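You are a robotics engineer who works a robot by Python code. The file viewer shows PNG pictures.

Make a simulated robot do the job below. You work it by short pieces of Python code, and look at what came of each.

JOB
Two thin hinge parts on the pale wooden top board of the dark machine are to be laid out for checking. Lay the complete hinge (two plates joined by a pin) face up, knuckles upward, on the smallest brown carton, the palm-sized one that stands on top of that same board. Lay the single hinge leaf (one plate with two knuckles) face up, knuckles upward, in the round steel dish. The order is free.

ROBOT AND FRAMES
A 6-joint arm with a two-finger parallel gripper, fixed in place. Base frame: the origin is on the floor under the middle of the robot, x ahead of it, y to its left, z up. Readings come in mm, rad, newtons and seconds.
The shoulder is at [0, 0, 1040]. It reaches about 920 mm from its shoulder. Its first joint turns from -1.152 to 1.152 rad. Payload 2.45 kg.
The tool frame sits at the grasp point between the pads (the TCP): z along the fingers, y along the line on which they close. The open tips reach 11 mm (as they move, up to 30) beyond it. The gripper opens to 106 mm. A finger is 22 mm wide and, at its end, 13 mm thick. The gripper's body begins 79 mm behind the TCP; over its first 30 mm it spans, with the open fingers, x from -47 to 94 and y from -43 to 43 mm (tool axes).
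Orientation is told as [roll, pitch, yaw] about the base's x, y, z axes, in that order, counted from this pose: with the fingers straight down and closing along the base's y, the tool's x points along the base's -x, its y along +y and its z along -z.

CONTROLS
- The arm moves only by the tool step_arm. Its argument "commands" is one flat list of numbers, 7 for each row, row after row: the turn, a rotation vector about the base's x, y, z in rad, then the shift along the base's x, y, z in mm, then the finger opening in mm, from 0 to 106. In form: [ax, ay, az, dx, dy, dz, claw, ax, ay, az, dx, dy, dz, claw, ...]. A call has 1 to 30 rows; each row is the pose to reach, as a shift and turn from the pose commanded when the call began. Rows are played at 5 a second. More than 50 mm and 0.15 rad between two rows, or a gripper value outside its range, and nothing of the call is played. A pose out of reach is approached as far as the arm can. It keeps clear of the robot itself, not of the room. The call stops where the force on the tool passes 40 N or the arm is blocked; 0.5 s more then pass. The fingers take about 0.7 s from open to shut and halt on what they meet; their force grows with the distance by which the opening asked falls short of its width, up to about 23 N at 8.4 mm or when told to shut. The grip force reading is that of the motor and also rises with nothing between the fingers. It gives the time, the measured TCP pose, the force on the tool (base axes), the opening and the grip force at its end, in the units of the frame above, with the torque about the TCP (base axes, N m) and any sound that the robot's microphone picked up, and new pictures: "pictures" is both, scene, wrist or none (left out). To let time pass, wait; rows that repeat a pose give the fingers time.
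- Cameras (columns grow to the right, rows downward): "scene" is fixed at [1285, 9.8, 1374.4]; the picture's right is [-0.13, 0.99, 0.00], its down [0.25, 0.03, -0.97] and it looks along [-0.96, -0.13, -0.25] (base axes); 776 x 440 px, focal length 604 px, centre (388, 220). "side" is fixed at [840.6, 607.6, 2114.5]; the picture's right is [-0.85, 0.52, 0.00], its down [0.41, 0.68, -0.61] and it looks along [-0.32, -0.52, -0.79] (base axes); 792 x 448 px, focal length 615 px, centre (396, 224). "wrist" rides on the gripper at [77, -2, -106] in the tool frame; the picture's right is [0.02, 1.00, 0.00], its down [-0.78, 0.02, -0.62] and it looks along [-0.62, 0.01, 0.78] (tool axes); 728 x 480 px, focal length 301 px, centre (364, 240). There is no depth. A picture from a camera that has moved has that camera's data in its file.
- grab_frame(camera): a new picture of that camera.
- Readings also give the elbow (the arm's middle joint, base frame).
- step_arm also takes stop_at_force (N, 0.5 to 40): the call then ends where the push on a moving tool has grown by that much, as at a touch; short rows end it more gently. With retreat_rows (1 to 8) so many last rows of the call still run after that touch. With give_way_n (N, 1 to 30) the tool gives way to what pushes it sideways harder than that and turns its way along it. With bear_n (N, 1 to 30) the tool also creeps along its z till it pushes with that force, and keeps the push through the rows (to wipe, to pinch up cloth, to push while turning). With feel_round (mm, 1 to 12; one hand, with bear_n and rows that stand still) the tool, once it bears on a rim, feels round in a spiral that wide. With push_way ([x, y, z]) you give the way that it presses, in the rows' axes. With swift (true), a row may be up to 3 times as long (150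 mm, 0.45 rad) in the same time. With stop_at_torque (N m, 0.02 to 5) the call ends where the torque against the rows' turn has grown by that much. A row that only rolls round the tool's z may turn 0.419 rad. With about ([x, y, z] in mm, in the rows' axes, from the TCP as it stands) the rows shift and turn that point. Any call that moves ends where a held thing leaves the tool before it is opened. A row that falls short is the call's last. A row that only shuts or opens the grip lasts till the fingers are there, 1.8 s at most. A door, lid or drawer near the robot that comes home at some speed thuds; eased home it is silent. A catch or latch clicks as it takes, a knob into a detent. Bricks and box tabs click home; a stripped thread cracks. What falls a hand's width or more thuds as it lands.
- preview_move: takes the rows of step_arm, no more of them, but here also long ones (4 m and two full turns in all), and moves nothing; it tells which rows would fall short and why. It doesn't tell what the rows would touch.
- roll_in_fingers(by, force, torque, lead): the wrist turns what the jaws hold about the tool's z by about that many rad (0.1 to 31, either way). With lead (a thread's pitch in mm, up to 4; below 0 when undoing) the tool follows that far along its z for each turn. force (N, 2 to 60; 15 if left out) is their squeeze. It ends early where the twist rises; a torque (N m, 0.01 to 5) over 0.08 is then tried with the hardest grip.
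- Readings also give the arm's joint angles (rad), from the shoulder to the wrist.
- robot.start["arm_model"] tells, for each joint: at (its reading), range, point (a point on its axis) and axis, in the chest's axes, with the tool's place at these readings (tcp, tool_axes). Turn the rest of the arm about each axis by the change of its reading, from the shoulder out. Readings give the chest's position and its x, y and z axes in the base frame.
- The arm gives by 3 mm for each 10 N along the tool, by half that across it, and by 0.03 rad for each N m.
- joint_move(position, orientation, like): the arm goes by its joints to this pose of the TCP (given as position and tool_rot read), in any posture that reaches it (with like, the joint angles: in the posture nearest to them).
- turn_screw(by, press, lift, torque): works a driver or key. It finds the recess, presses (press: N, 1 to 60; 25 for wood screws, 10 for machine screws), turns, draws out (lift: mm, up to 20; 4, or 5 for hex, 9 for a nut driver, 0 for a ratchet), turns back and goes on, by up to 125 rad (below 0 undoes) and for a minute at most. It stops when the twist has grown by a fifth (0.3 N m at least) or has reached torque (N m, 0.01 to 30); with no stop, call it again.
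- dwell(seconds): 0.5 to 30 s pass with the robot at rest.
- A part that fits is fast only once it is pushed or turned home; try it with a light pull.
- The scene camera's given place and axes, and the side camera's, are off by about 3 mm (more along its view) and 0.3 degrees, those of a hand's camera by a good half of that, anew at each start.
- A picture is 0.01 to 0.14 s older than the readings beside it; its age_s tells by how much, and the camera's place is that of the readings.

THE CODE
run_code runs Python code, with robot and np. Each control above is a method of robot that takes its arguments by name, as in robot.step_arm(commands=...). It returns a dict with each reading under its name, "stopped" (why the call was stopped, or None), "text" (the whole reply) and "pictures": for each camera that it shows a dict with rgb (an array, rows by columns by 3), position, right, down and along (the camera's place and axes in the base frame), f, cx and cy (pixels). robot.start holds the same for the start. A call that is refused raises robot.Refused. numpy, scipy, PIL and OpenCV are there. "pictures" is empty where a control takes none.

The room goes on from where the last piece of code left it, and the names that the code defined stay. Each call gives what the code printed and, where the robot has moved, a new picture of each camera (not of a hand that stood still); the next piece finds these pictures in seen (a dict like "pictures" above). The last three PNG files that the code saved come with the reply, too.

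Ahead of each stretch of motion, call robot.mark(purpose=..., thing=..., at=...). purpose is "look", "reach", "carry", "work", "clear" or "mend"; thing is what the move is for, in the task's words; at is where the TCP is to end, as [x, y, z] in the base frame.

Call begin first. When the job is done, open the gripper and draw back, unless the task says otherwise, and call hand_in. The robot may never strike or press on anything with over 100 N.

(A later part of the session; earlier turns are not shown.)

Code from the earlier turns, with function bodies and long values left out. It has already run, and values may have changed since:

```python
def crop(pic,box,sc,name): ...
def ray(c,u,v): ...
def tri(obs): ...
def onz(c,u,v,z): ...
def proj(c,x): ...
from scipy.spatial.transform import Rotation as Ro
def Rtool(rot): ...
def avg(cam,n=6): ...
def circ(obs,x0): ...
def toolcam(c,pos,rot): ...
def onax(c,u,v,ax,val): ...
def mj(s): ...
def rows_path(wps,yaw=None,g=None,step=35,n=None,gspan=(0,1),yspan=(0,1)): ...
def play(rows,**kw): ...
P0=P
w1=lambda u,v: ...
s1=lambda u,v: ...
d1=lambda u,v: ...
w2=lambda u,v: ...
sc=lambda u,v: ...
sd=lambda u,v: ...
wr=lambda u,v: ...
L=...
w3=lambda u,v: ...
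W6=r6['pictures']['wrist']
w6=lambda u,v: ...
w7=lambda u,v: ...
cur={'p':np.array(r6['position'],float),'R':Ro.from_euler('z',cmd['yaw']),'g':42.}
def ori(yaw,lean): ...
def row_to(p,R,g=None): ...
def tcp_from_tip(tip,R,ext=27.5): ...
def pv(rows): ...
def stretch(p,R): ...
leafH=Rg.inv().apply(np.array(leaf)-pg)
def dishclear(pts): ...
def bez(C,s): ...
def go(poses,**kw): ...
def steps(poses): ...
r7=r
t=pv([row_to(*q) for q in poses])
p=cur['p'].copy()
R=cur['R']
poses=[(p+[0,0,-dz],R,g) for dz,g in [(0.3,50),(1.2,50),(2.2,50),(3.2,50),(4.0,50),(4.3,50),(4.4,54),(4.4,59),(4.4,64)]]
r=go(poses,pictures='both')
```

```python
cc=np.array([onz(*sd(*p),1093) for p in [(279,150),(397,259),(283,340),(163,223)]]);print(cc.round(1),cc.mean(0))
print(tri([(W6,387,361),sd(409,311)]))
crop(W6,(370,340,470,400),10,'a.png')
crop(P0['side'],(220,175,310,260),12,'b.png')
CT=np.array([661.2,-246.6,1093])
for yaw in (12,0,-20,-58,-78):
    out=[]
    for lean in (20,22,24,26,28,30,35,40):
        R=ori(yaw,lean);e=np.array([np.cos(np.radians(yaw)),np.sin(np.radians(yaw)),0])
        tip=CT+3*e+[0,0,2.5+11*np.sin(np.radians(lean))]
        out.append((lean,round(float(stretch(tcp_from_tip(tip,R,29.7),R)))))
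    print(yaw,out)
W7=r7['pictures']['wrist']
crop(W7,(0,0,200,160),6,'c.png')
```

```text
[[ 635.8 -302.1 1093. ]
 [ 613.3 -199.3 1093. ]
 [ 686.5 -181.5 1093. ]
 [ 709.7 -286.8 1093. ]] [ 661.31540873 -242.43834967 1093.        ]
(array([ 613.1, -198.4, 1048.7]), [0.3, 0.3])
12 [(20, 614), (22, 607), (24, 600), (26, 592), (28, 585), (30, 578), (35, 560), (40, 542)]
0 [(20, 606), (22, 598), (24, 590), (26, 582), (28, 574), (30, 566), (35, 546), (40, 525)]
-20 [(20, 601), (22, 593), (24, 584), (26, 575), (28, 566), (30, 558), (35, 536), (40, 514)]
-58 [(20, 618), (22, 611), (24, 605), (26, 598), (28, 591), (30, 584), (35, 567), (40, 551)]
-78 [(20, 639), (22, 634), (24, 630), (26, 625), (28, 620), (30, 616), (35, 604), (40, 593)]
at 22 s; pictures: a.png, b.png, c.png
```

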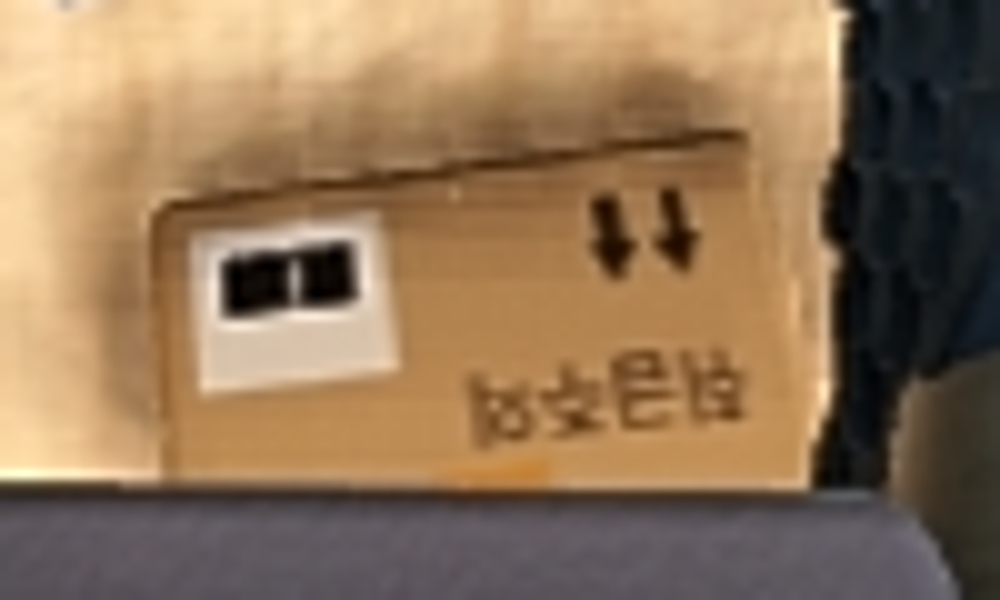

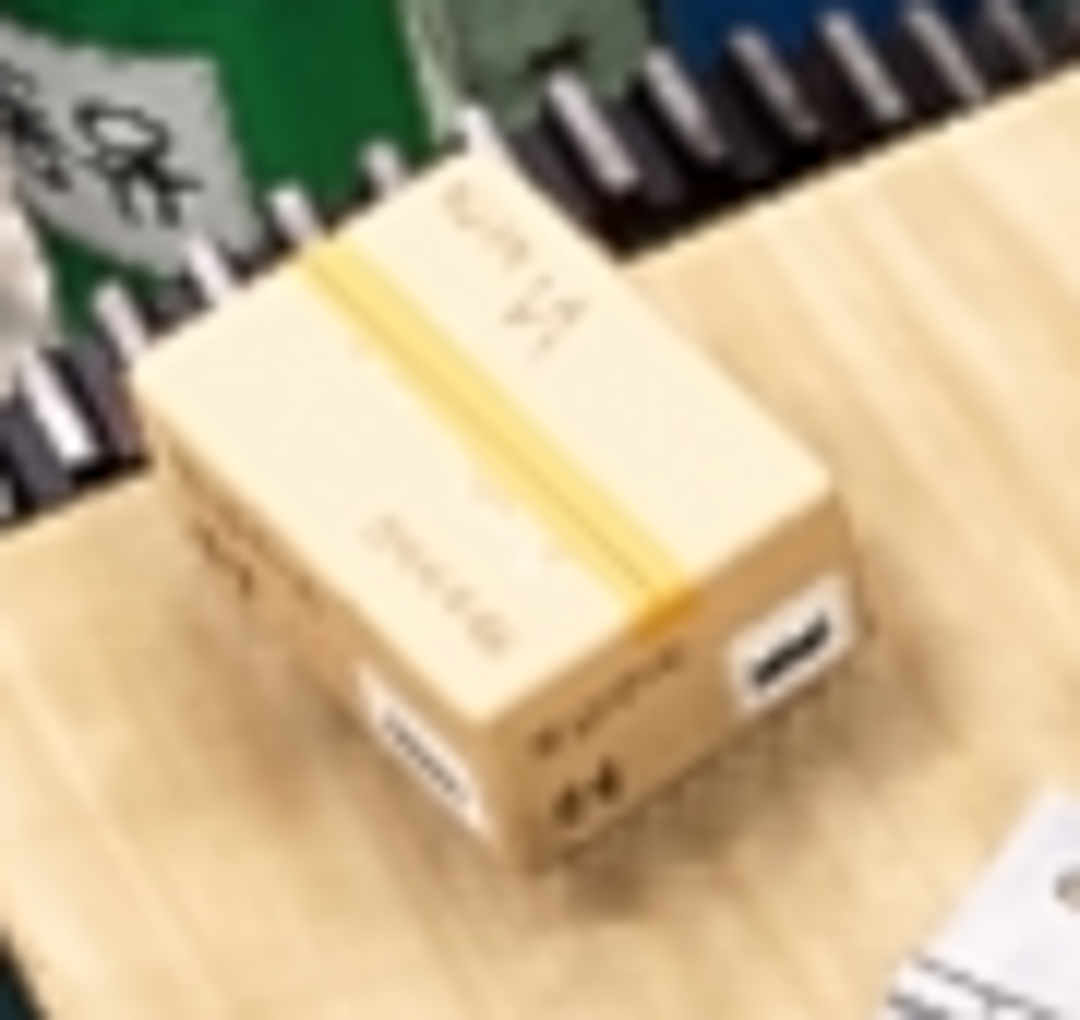

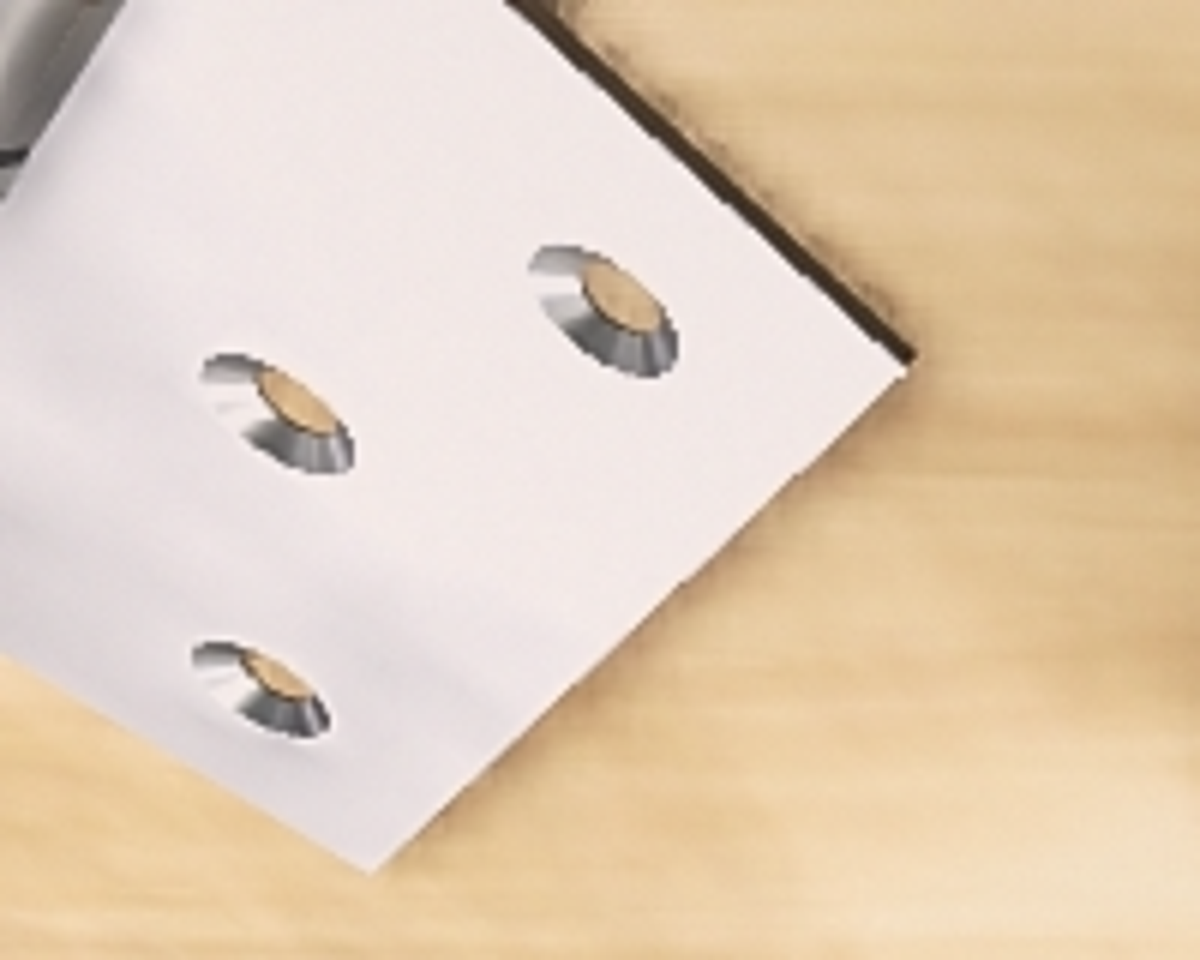

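```python
def fingers(g,ext):
    return np.array([(x,s*(g/2+t),-ext+z) for s in(-1,1) for x in(-13,0,13) for t in(0,7,14,18) for z in(0,8,16,24,32,45,60) if not(t==18 and z<20)])
h=np.array([(599.7,-153.4),(547.3,-67.8),(629.0,-18.2),(681.6,-103.1)]);HC=h.mean(0)
eb=(h[0]-h[1]+h[3]-h[2]);eb/=np.linalg.norm(eb);yawH=np.degrees(np.arctan2(eb[1],eb[0]));print(HC,yawH)
tip0=cur['p']-cur['R'].apply([0,0,27.5]);poses=[];n=5
for i in range(1,n+1):
    s=mj(i/n);R=ori(0,9.2+(17-9.2)*s);poses.append((tcp_from_tip(bez([tip0,tip0+[-2,0,28],[655,87,1108]],s),R),R,64))
cl=[round(float(dishclear(q[0]+q[1].apply(fingers(64.5,25.6)))),1) for q in poses]
t=pv([row_to(*q) for q in poses]);print(cl,t)
assert t.startswith('every') and min(cl)>5
robot.mark(purpose="clear",thing="single hinge leaf",at=[float(x) for x in poses[-1][0]])
r=go(poses)
tip0=cur['p']-cur['R'].apply([0,0,27.5]);poses=[];n=13
tipH=np.r_[HC+4*eb,1078]
for i in range(1,n+1):
    s=mj(i/n);R=ori(yawH*s,17+8*s);poses.append((tcp_from_tip(bez([tip0,[630,30,1125],np.r_[HC-12*eb,1120],tipH],s),R),R,64-40*s))
cl=[round(float(dishclear(q[0]+q[1].apply(fingers(q[2],29)))),1) for q in poses]
t=pv([row_to(*q) for q in poses]);print(cl,t,steps(poses))
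assert t.startswith('every') and min(cl)>10
robot.mark(purpose="reach",thing="complete hinge",at=[float(x) for x in poses[-1][0]-[0,0,23]])
r=go(poses,pictures='both');r10=r
crop(r['pictures']['wrist'],(220,40,520,300),5,'a.png')
```

```text
[614.4   -85.625] -58.37375220247715
[6.7, 9.2, 11.6, 16.4, 19.2] every row is in reach
clock: 23.0
position: [648.6, 86.7, 1135.4]
tool_rot: [0.007, -0.293, 0.0]
ft_force: [0.3, -0.3, 0.2]
wrist_torque: [-0.04, 0.01, -0.05]
finger_gap: 64.6
grip_force: 0.1
joint angles: [-0.145, 0.754, 0.0, 1.276, -0.037, 1.279, 0.15]
elbow: [210.1, 31.5, 1267.3]
joints allow a turn about the tool's z of: [2.793, -3.142]
chest position: [-0.1, 0.2, 1039.8]
chest axes: [[1.0, 0.0, 0.0], [0.0, 1.0, 0.0], [0.0, 0.0, 1.0]]
[16.2, 17.7, 20.7, 29.8, 23.5, 22.6, 32.5, 49.8, 65.5, 73.3, 78.1, 79.7, 79.6] every row is in reach (np.float64(24.39910540344065), 0.11841903217964779)
clock: 26.0
position: [610.2, -80.3, 1101.9]
tool_rot: [0.005, -0.433, -1.022]
ft_force: [0.1, -0.9, -0.8]
wrist_torque: [0.0, 0.0, 0.02]
finger_gap: 23.3
grip_force: 0.1
joint angles: [-0.002, 0.586, 0.0, 1.545, -0.375, 1.346, 1.065]
elbow: [172.3, 1.4, 1298.2]
joints allow a turn about the tool's z of: [1.92, -4.014]
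chest position: [-0.1, 0.2, 1039.8]
chest axes: [[1.0, 0.0, 0.0], [0.0, 1.0, 0.0], [0.0, 0.0, 1.0]]
at 26 s; pictures: scene, wrist, side, a.png
```

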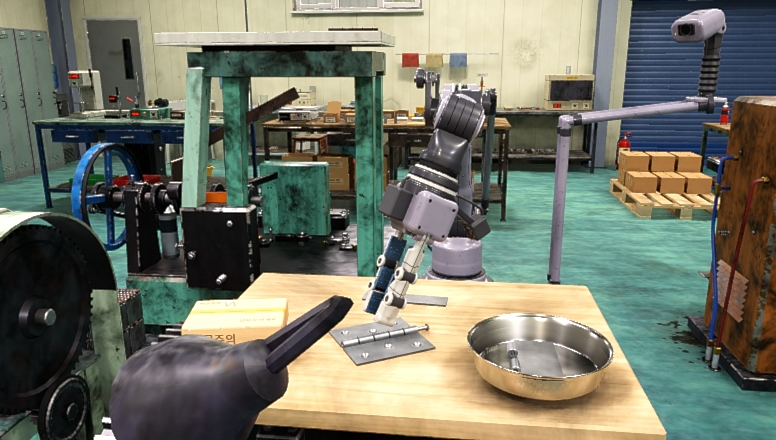

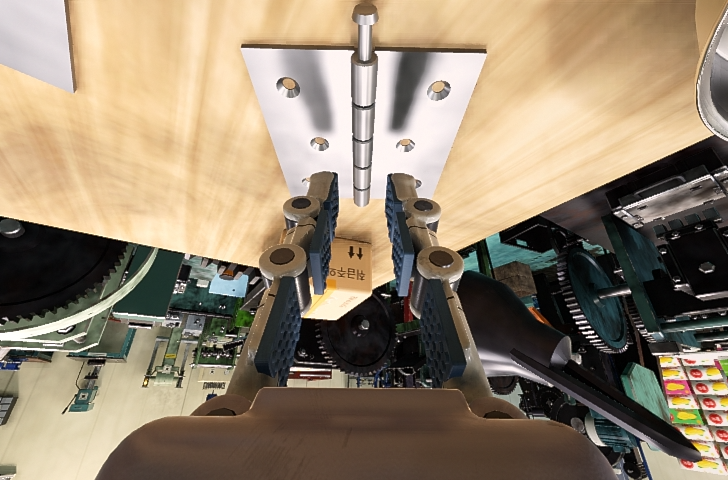

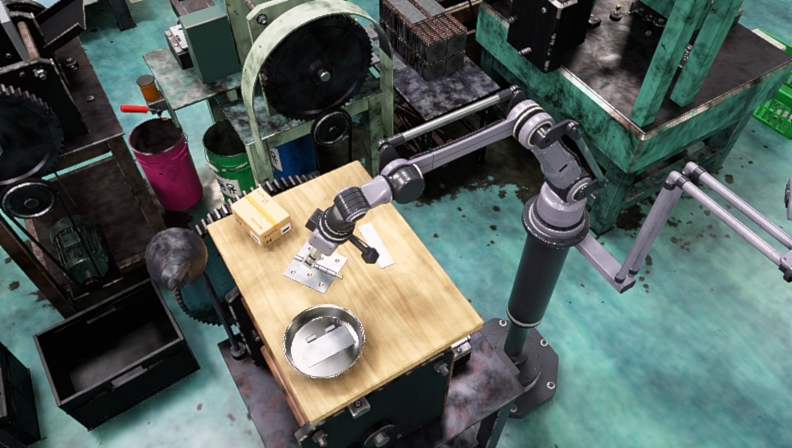

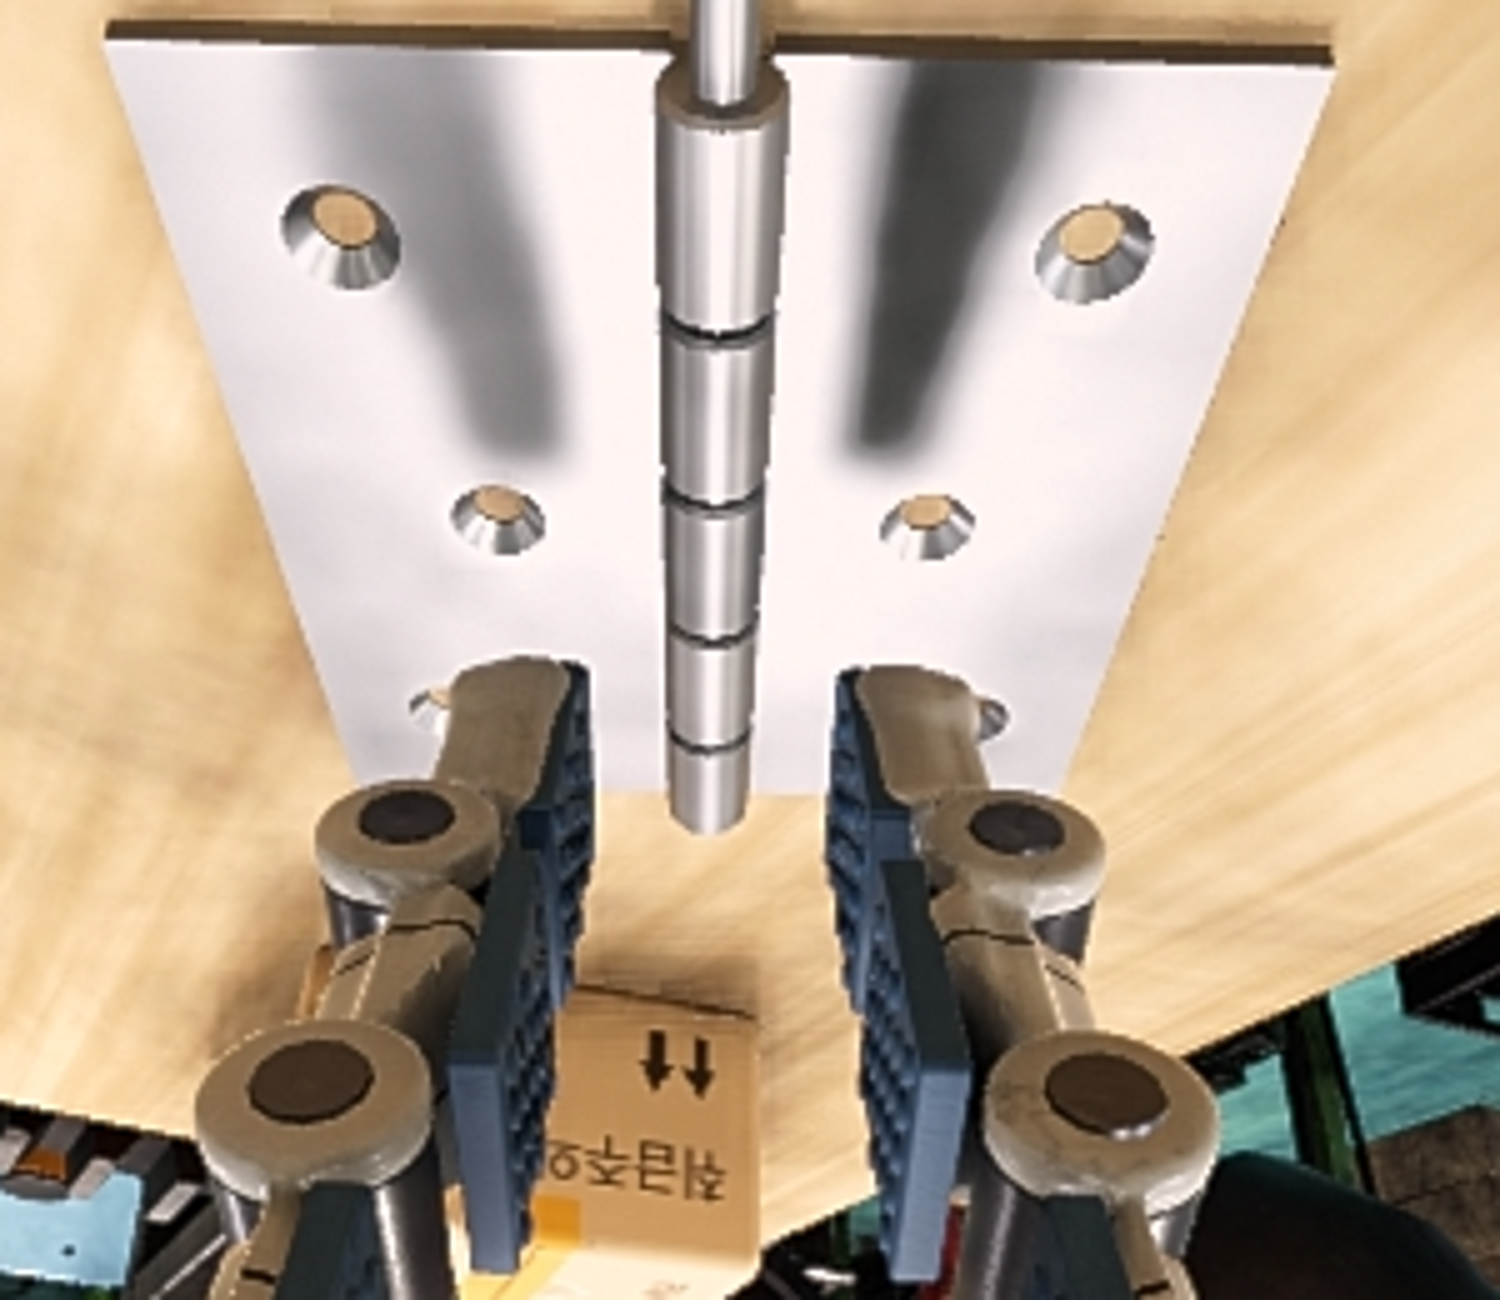

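```python
W10=avg('wrist',3)
print('diff',np.abs(W10['rgb'][40:200,240:490].astype(float)-r10['pictures']['wrist']['rgb'][40:200,240:490]).mean())
w10=lambda u,v:(W10,220+u/5,40+v/5)
en=np.array([-eb[1],eb[0]])
loc=lambda p:np.r_[(p[:2]-HC)@eb,(p[:2]-HC)@en,p[2]].round(1)
for p in [(106,39),(1336,67),(357,786),(1060,798)]: print('corner',loc(onz(*w10(*p),1047.8)))
for p in [(656,100),(790,100),(664,490),(769,490),(669,812),(746,812)]: print('barrel',loc(onz(*w10(*p),1050.7)))
print(tri([w10(106,39)]+L['h2']),tri([w10(1336,67)]+L['h3']),tri([w10(1336,67),(W7,911/6,370/6)]))
T=toolcam(W10,r10['position'],r10['tool_rot']);Rt=Rtool(r10['tool_rot'])
for p,x in [((587,664),11),((838,671),11)]:
    t=onax(T,*w10(*p)[1:],0,x);print(t,loc(Rt@t+r10['position']))
crop(W10,(280,220,400,340),8,'a.png')
crop(W10,(220,0,520,260),4,'b.png')
```

```text
diff 1.5354833333333333
corner [ -50.7  -48.8 1047.8]
corner [ -50.4   47.  1047.8]
corner [  49.7  -49.3 1047.8]
corner [  50.2   47.4 1047.8]
barrel [ -48.6   -6.2 1050.7]
barrel [ -48.8    4.3 1050.7]
barrel [  -8.    -6.3 1050.7]
barrel [  -8.3    4.5 1050.7]
barrel [  50.7   -6.5 1050.7]
barrel [  50.4    4.  1050.7]
(array([ 547.1,  -68. , 1047.5]), [0.8, 1.2, 1.7, 3.2]) (array([ 628.9,  -18.2, 1047.2]), [0.4, 1.5, 1.1, 2.5, 0.1]) (array([ 629. ,  -18.6, 1047.2]), [0.6, 0.6])
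[ 11.  -12.8  29.8] [  -4.2  -13.4 1070.2]
[11.  11.9 29.4] [  -4.4   11.3 1070.7]
at 26 s; pictures: a.png, b.png
```

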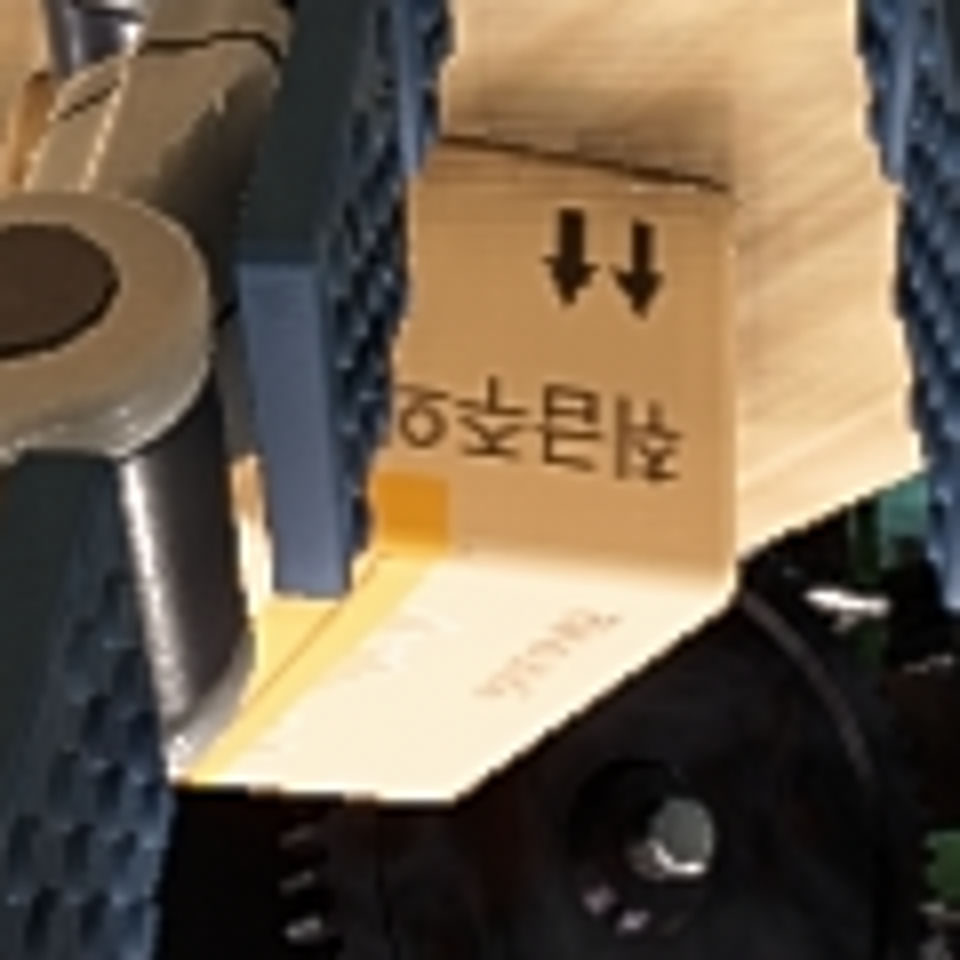

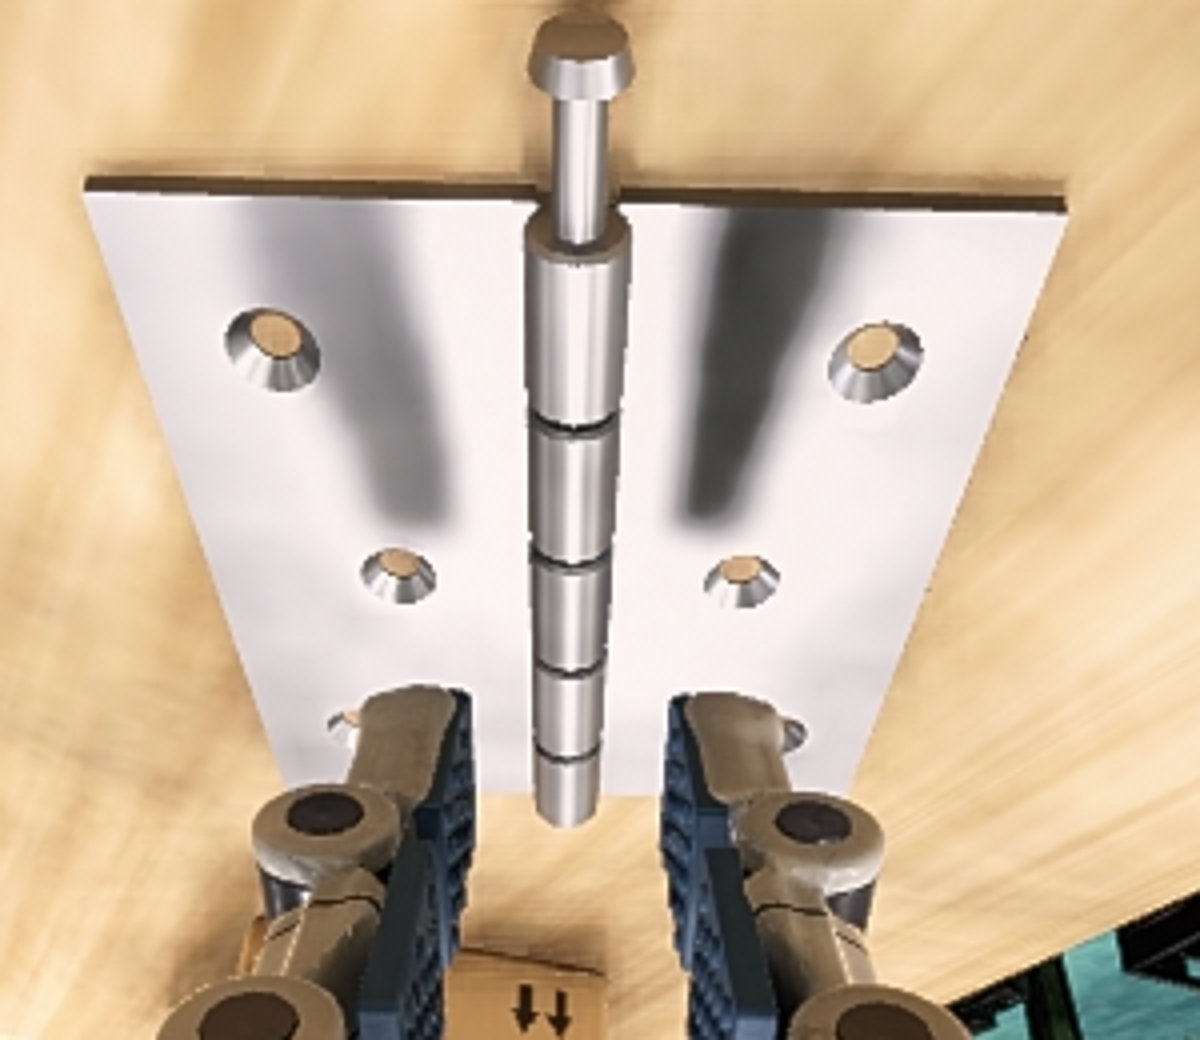

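```python
p=cur['p'].copy();R=cur['R'];RH=R
poses=[(p+[0,0,-dz],R,20) for dz in [4,9,13.5,17,19,20.3,21.3,22.3,23.3,24.3,25.3,26.3,27.3,28.3]]
print(pv([row_to(*q) for q in poses]))
r=go(poses,stop_at_force=3,pictures='both');r11=r
crop(r['pictures']['wrist'],(280,110,450,260),8,'a.png')
crop(r['pictures']['scene'],(320,280,450,375),9,'b.png')
```

```text
every row is in reach
clock: 28.9
position: [610.3, -81.4, 1078.5]
tool_rot: [0.005, -0.434, -1.021]
ft_force: [-0.6, 0.7, 1.5]
wrist_torque: [-0.01, 0.01, 0.01]
finger_gap: 19.5
grip_force: 0.0
joint angles: [-0.002, 0.588, 0.0, 1.623, -0.375, 1.346, 1.065]
elbow: [172.3, 1.4, 1298.2]
joints allow a turn about the tool's z of: [1.92, -4.014]
chest position: [-0.1, 0.2, 1039.8]
chest axes: [[1.0, 0.0, 0.0], [0.0, 1.0, 0.0], [0.0, 0.0, 1.0]]
stopped in row 12: the force on the tool changed by as much as was asked; the commanded pose now lies on the row's line, as far along as the tool got
at 29 s; pictures: scene, wrist, side, a.png, b.png
```

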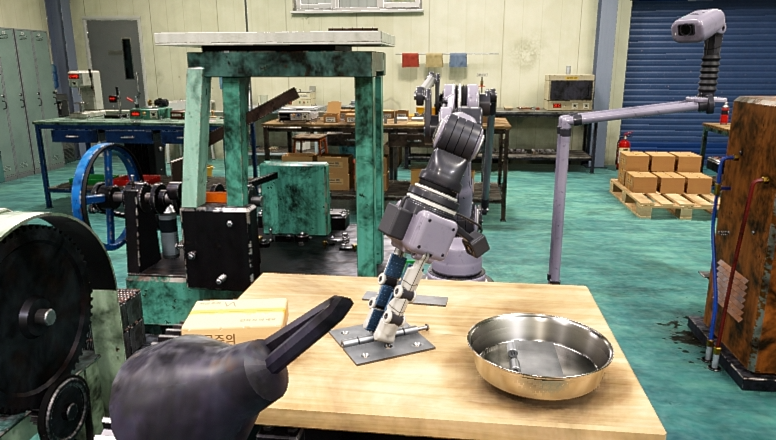

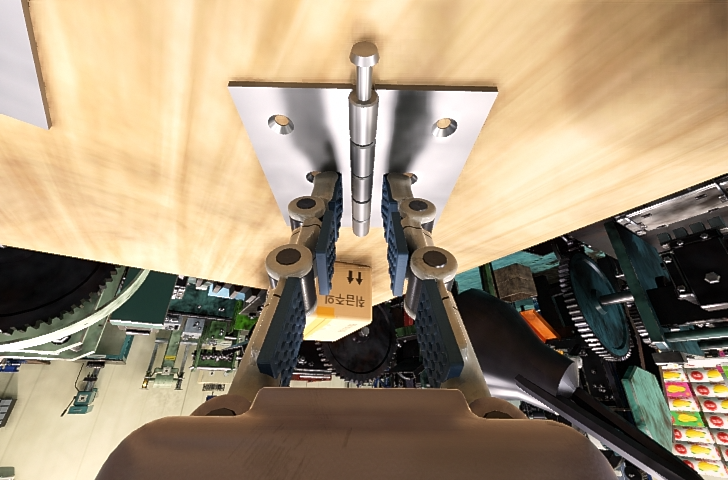

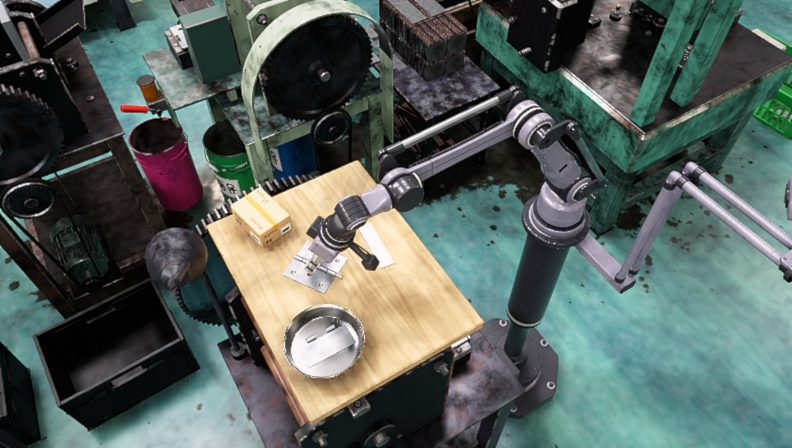

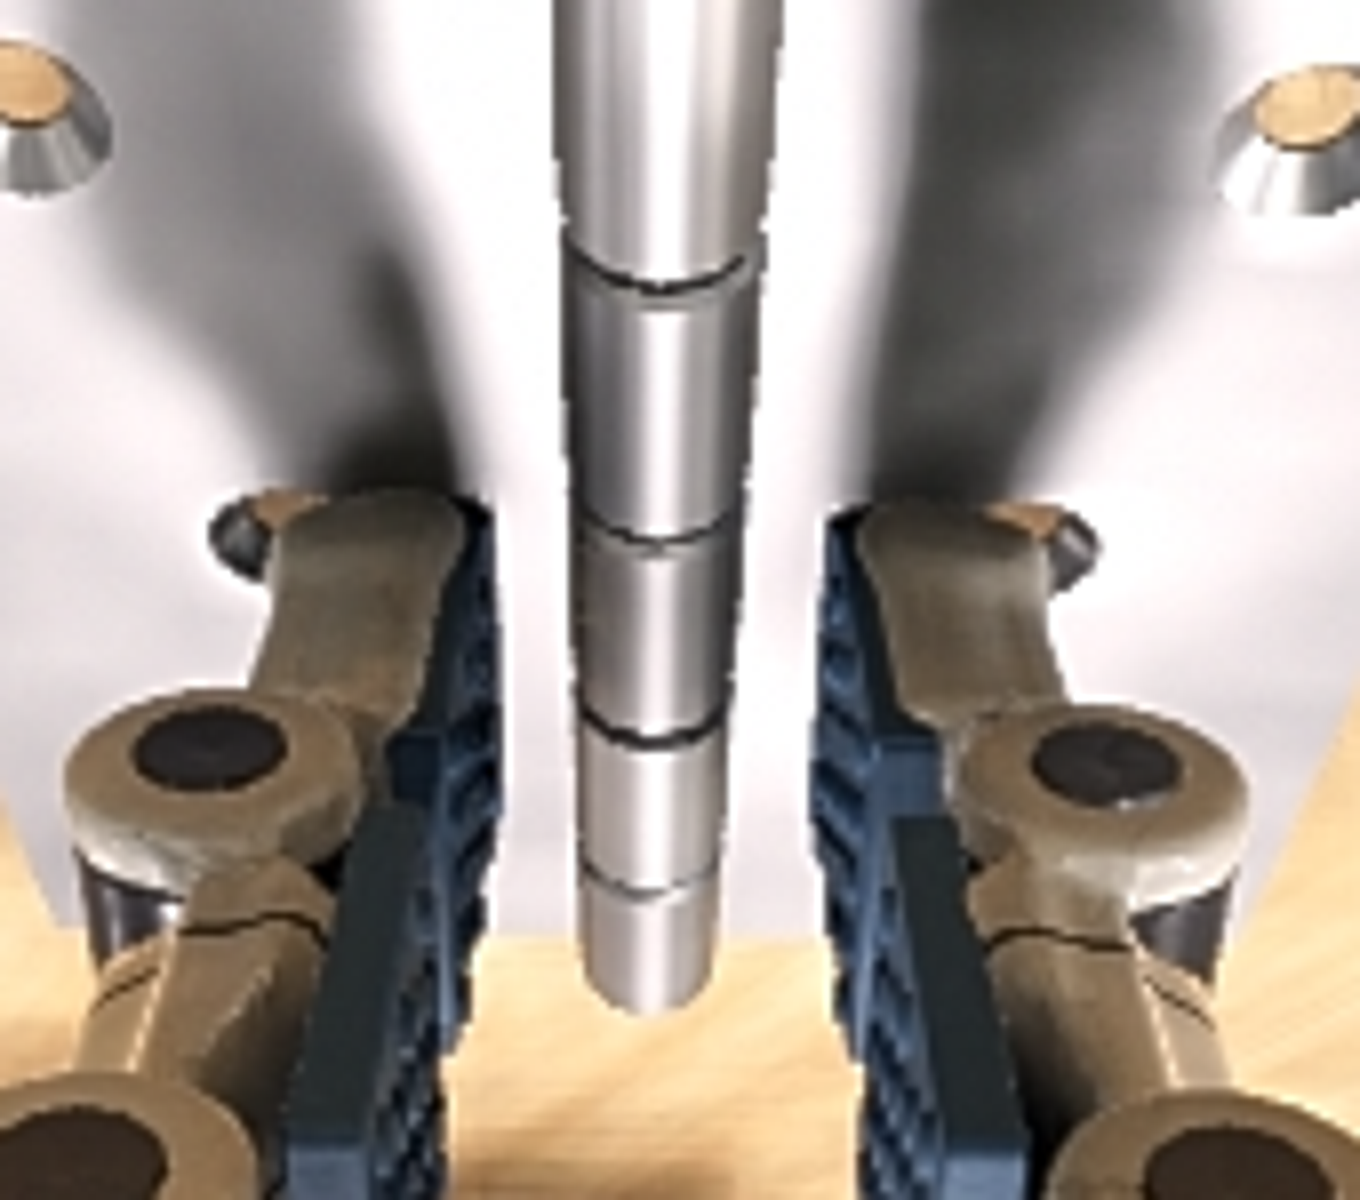

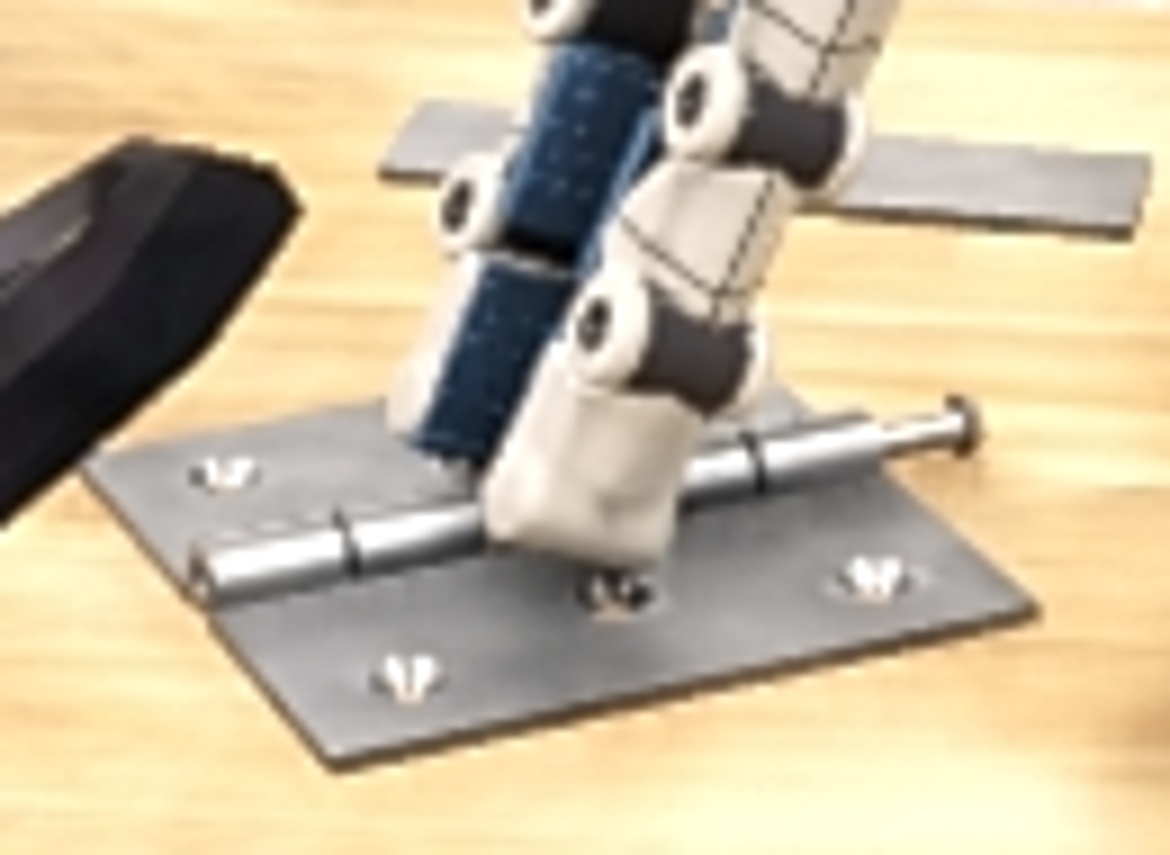

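```python
cur['R']=RH
p=cur['p'].copy();R=RH
r=go([(p,R,g) for g in (15,10,5,0)],pictures='wrist');r12=r
crop(r['pictures']['wrist'],(210,20,520,260),4,'a.png')
if 6.5<r['finger_gap']<12.5:
    robot.mark(purpose="carry",thing="complete hinge",at=[654.0,-246.0,1126.0])
    r=go([(p+[0,0,dz],R,0) for dz in (2,6.5,11.5,16,18)],pictures='both');r13=r
    crop(r['pictures']['wrist'],(210,20,520,260),4,'b.png')
    crop(r['pictures']['scene'],(320,280,450,375),9,'c.png')
```

```text
clock: 30.5
position: [610.3, -81.5, 1078.5]
tool_rot: [0.005, -0.434, -1.021]
ft_force: [0.3, 0.5, 0.6]
mean force: [0.08, 0.01, 0.19]
wrist_torque: [0.02, 0.02, 0.0]
finger_gap: 9.9
grip_force: 22.5
joint angles: [-0.002, 0.588, 0.0, 1.623, -0.375, 1.347, 1.065]
elbow: [174.0, 1.4, 1299.2]
joints allow a turn about the tool's z of: [1.92, -4.014]
chest position: [-0.1, 0.2, 1039.8]
chest axes: [[1.0, 0.0, 0.0], [0.0, 1.0, 0.0], [0.0, 0.0, 1.0]]
clock: 31.8
position: [612.0, -78.8, 1098.6]
tool_rot: [0.005, -0.432, -1.021]
ft_force: [0.1, 0.3, -3.4]
wrist_torque: [0.02, 0.01, 0.03]
finger_gap: 9.9
grip_force: 23.0
joint angles: [-0.002, 0.59, 0.0, 1.56, -0.374, 1.347, 1.065]
elbow: [174.0, 1.4, 1299.2]
joints allow a turn about the tool's z of: [1.92, -4.014]
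chest position: [-0.1, 0.2, 1039.8]
chest axes: [[1.0, 0.0, 0.0], [0.0, 1.0, 0.0], [0.0, 0.0, 1.0]]
at 32 s; pictures: scene, wrist, side, a.png, b.png, c.png
```

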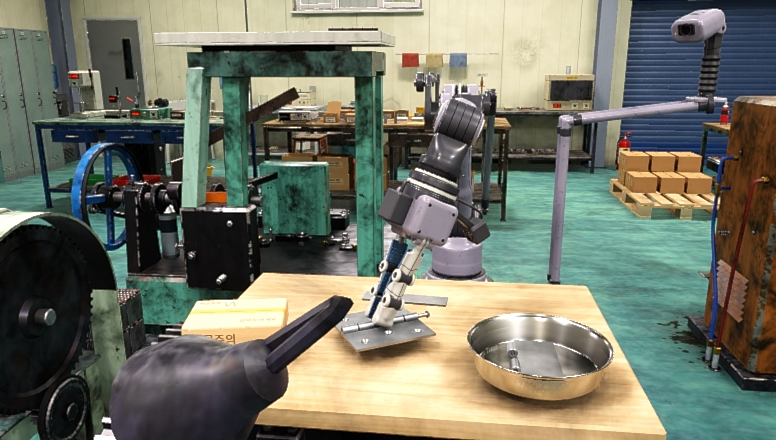

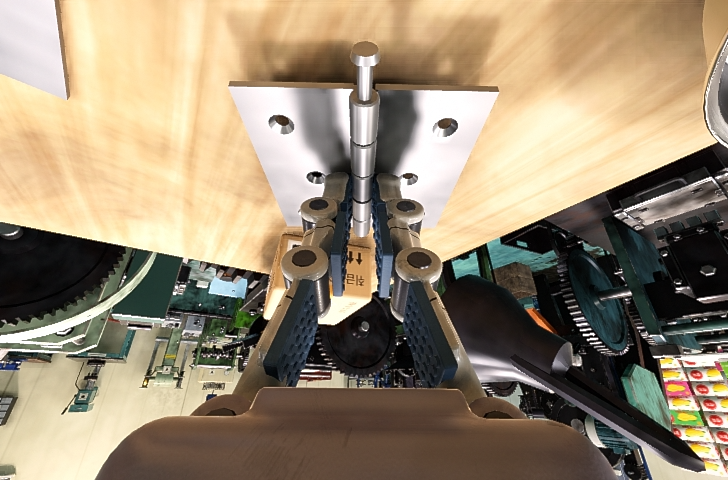

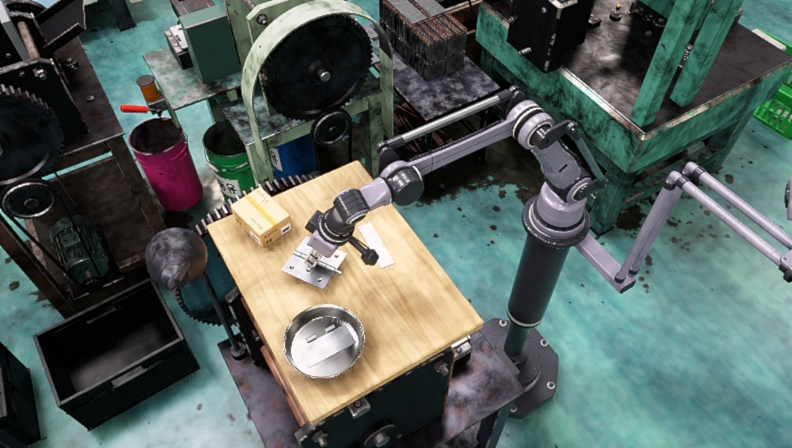

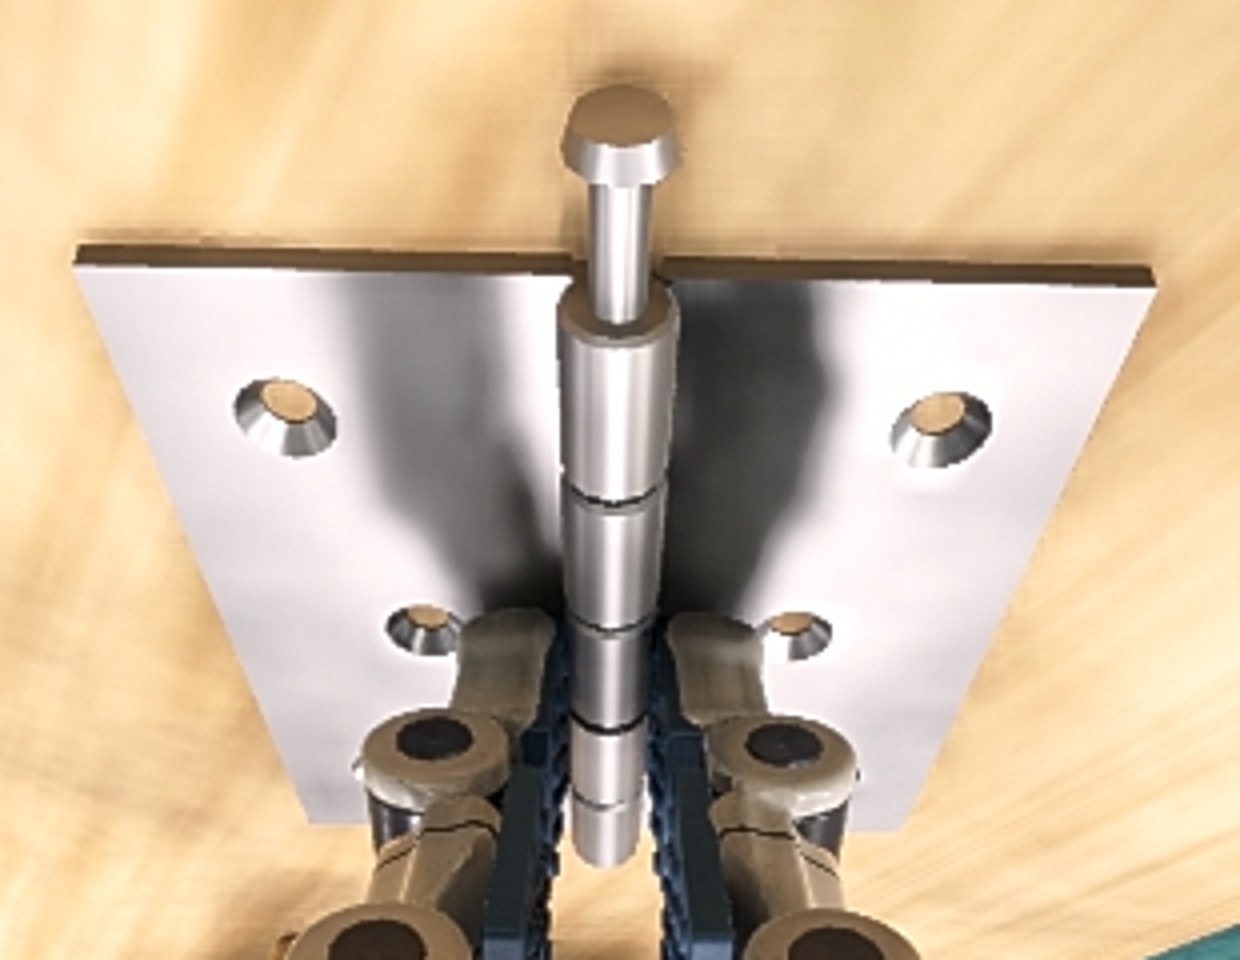

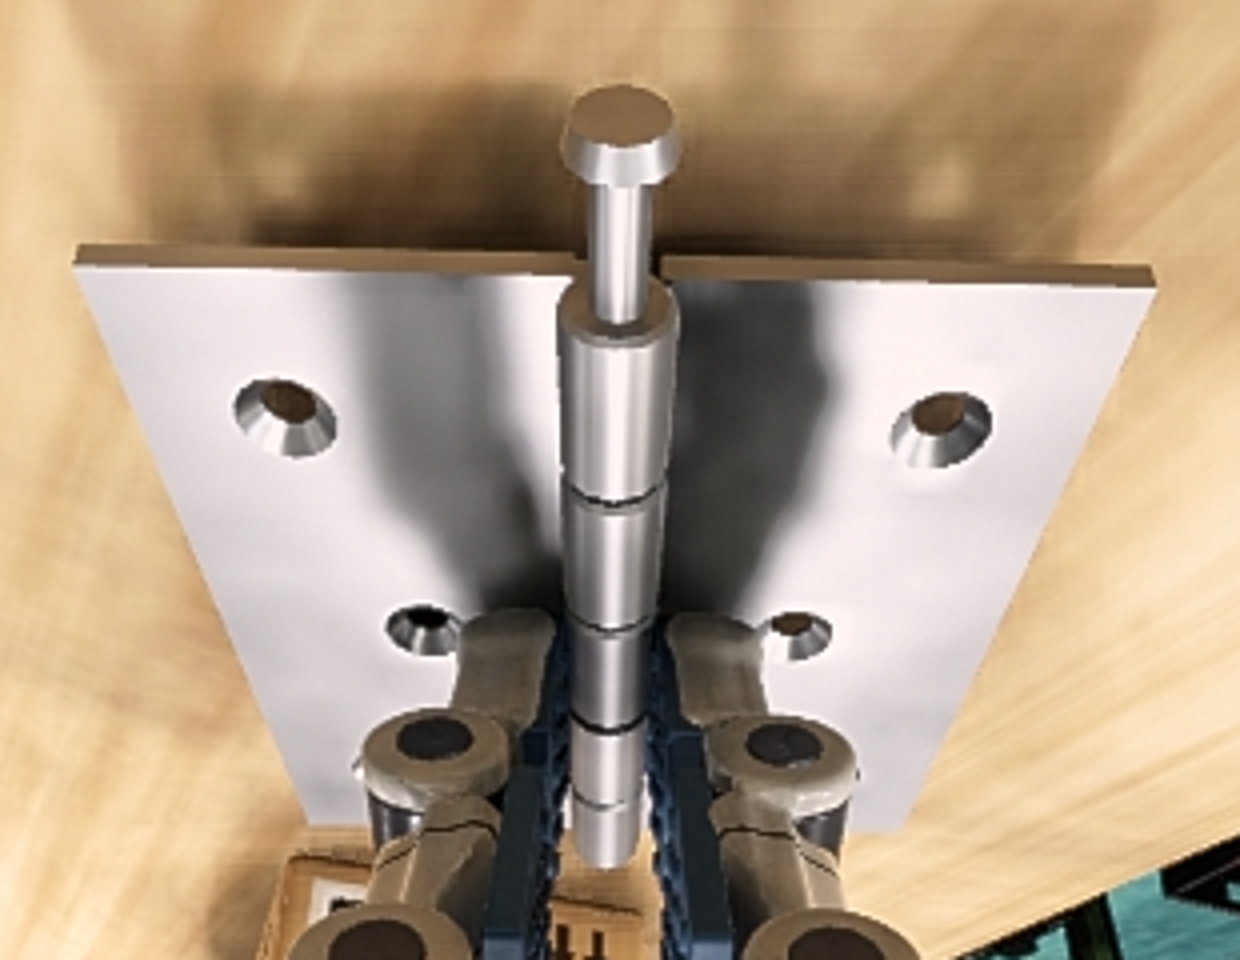

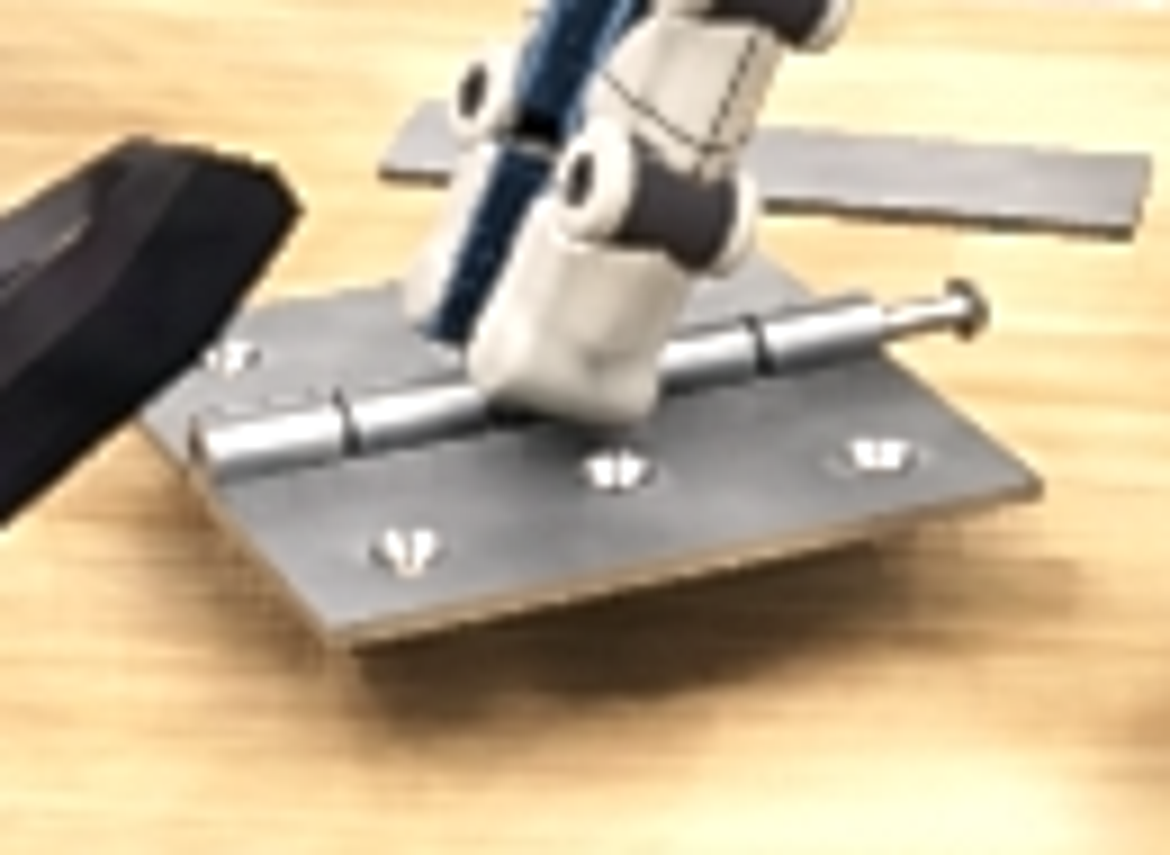

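```python
sdc=lambda u,v:(P0['side'],220+u/12,175+v/12)
wc=lambda u,v:(W10,280+u/8,220+v/8)
c4=tri([wc(738,585),sdc(484,722)]);c3=tri([wc(457,802),sdc(127,372),sc(65,237)]);c2=tri([sdc(836,478),sc(382,145)]);c1=tri([sdc(480,145),sc(108,150)])
print(c1,c2,c3,c4)
CC=np.array([c[0] for c in(c1,c2,c3,c4)]);CT=CC.mean(0)
ex=(CC[2]-CC[0]+CC[3]-CC[1])[:2];yawC=np.degrees(np.arctan2(ex[1],ex[0]));print(CT,yawC,np.linalg.norm(ex)/2)
Rg=Ro.from_euler('xyz',r12['tool_rot']);pg=np.array(r12['position'])
Hc=np.r_[HC-1.2*eb-0.7*en,1045.2]
offH=Rg.inv().apply(Hc-pg)
hp=np.array([np.r_[HC+a*eb+(b-0.7)*en,1045.2] for a in np.linspace(-50,50,11) for b in np.linspace(-48,48,11)]+[np.r_[HC-68*eb,1046]])
hingeH=Rg.inv().apply(hp-pg)
def cartclear(pts):
    q=Ro.from_euler('z',-np.radians(yawC)).apply(pts-np.r_[CT[:2],1069.5]);d=np.abs(q)-[39,55,24.5]
    return float(np.linalg.norm(np.maximum(d,0),axis=1).min())
cur['p']=(cur['p']+np.array(r13['position']))/2
h0=cur['p']+cur['R'].apply(offH);n=18;poses=[]
for i in range(1,n+1):
    s=mj(i/n);R=ori(yawH+(yawC-yawH)*s,bez([25,25,28,26.8],s))
    hc=bez([h0,h0+[0,-8,62],[CT[0]-12,CT[1]+15,1124],[CT[0]-1,CT[1],1104]],s)
    poses.append((hc-R.apply(offH),R,0))
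    print(hc.round(0),round(stretch(*poses[-1][:2]),1),round(cartclear(poses[-1][0]+R.apply(hingeH)),1))
print(steps(poses),pv([row_to(*q) for q in poses]))
R=ori(yawC,25);print(stretch(np.r_[CT[:2],1094]-R.apply(offH),R),np.r_[CT[:2],1093]-R.apply(offH))
```

```text
(array([ 634.7, -307.6, 1092.9]), [3.5, 3.5]) (array([ 612.3, -201.3, 1092.7]), [1.9, 1.9]) (array([ 710.1, -290.7, 1092.6]), [2.0, 3.0, 1.8]) (array([ 686.3, -183.5, 1092.5]), [1.5, 1.5])
[ 660.85  -245.775 1092.675] 13.075815858206488 76.68841177127089
[ 614.  -84. 1066.] 530.5 49.1
[ 614.  -85. 1070.] 530.5 47.2
[ 614.  -88. 1077.] 530.8 43.4
[ 615.  -92. 1085.] 531.3 37.0
[ 617. -101. 1093.] 532.3 27.5
[ 620. -112. 1100.] 534.0 16.5
[ 624. -127. 1107.] 536.6 13.8
[ 628. -144. 1112.] 540.5 18.4
[ 633. -162. 1115.] 545.8 21.1
[ 638. -181. 1116.] 552.5 21.9
[ 643. -198. 1116.] 560.2 21.4
[ 647. -214. 1115.] 568.5 19.7
[ 651. -226. 1113.] 576.6 17.5
[ 655. -235. 1111.] 583.9 15.0
[ 657. -241. 1108.] 589.9 12.5
[ 659. -244. 1106.] 594.2 10.4
[ 660. -245. 1105.] 596.8 9.0
[ 660. -246. 1104.] 597.7 8.5
(np.float64(19.808852946287878), 0.10363006599214991) every row is in reach
600.2395633584184 [ 656.53593091 -247.26704892 1126.29203179]
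at 32 s; pictures: scene, wrist, side
```

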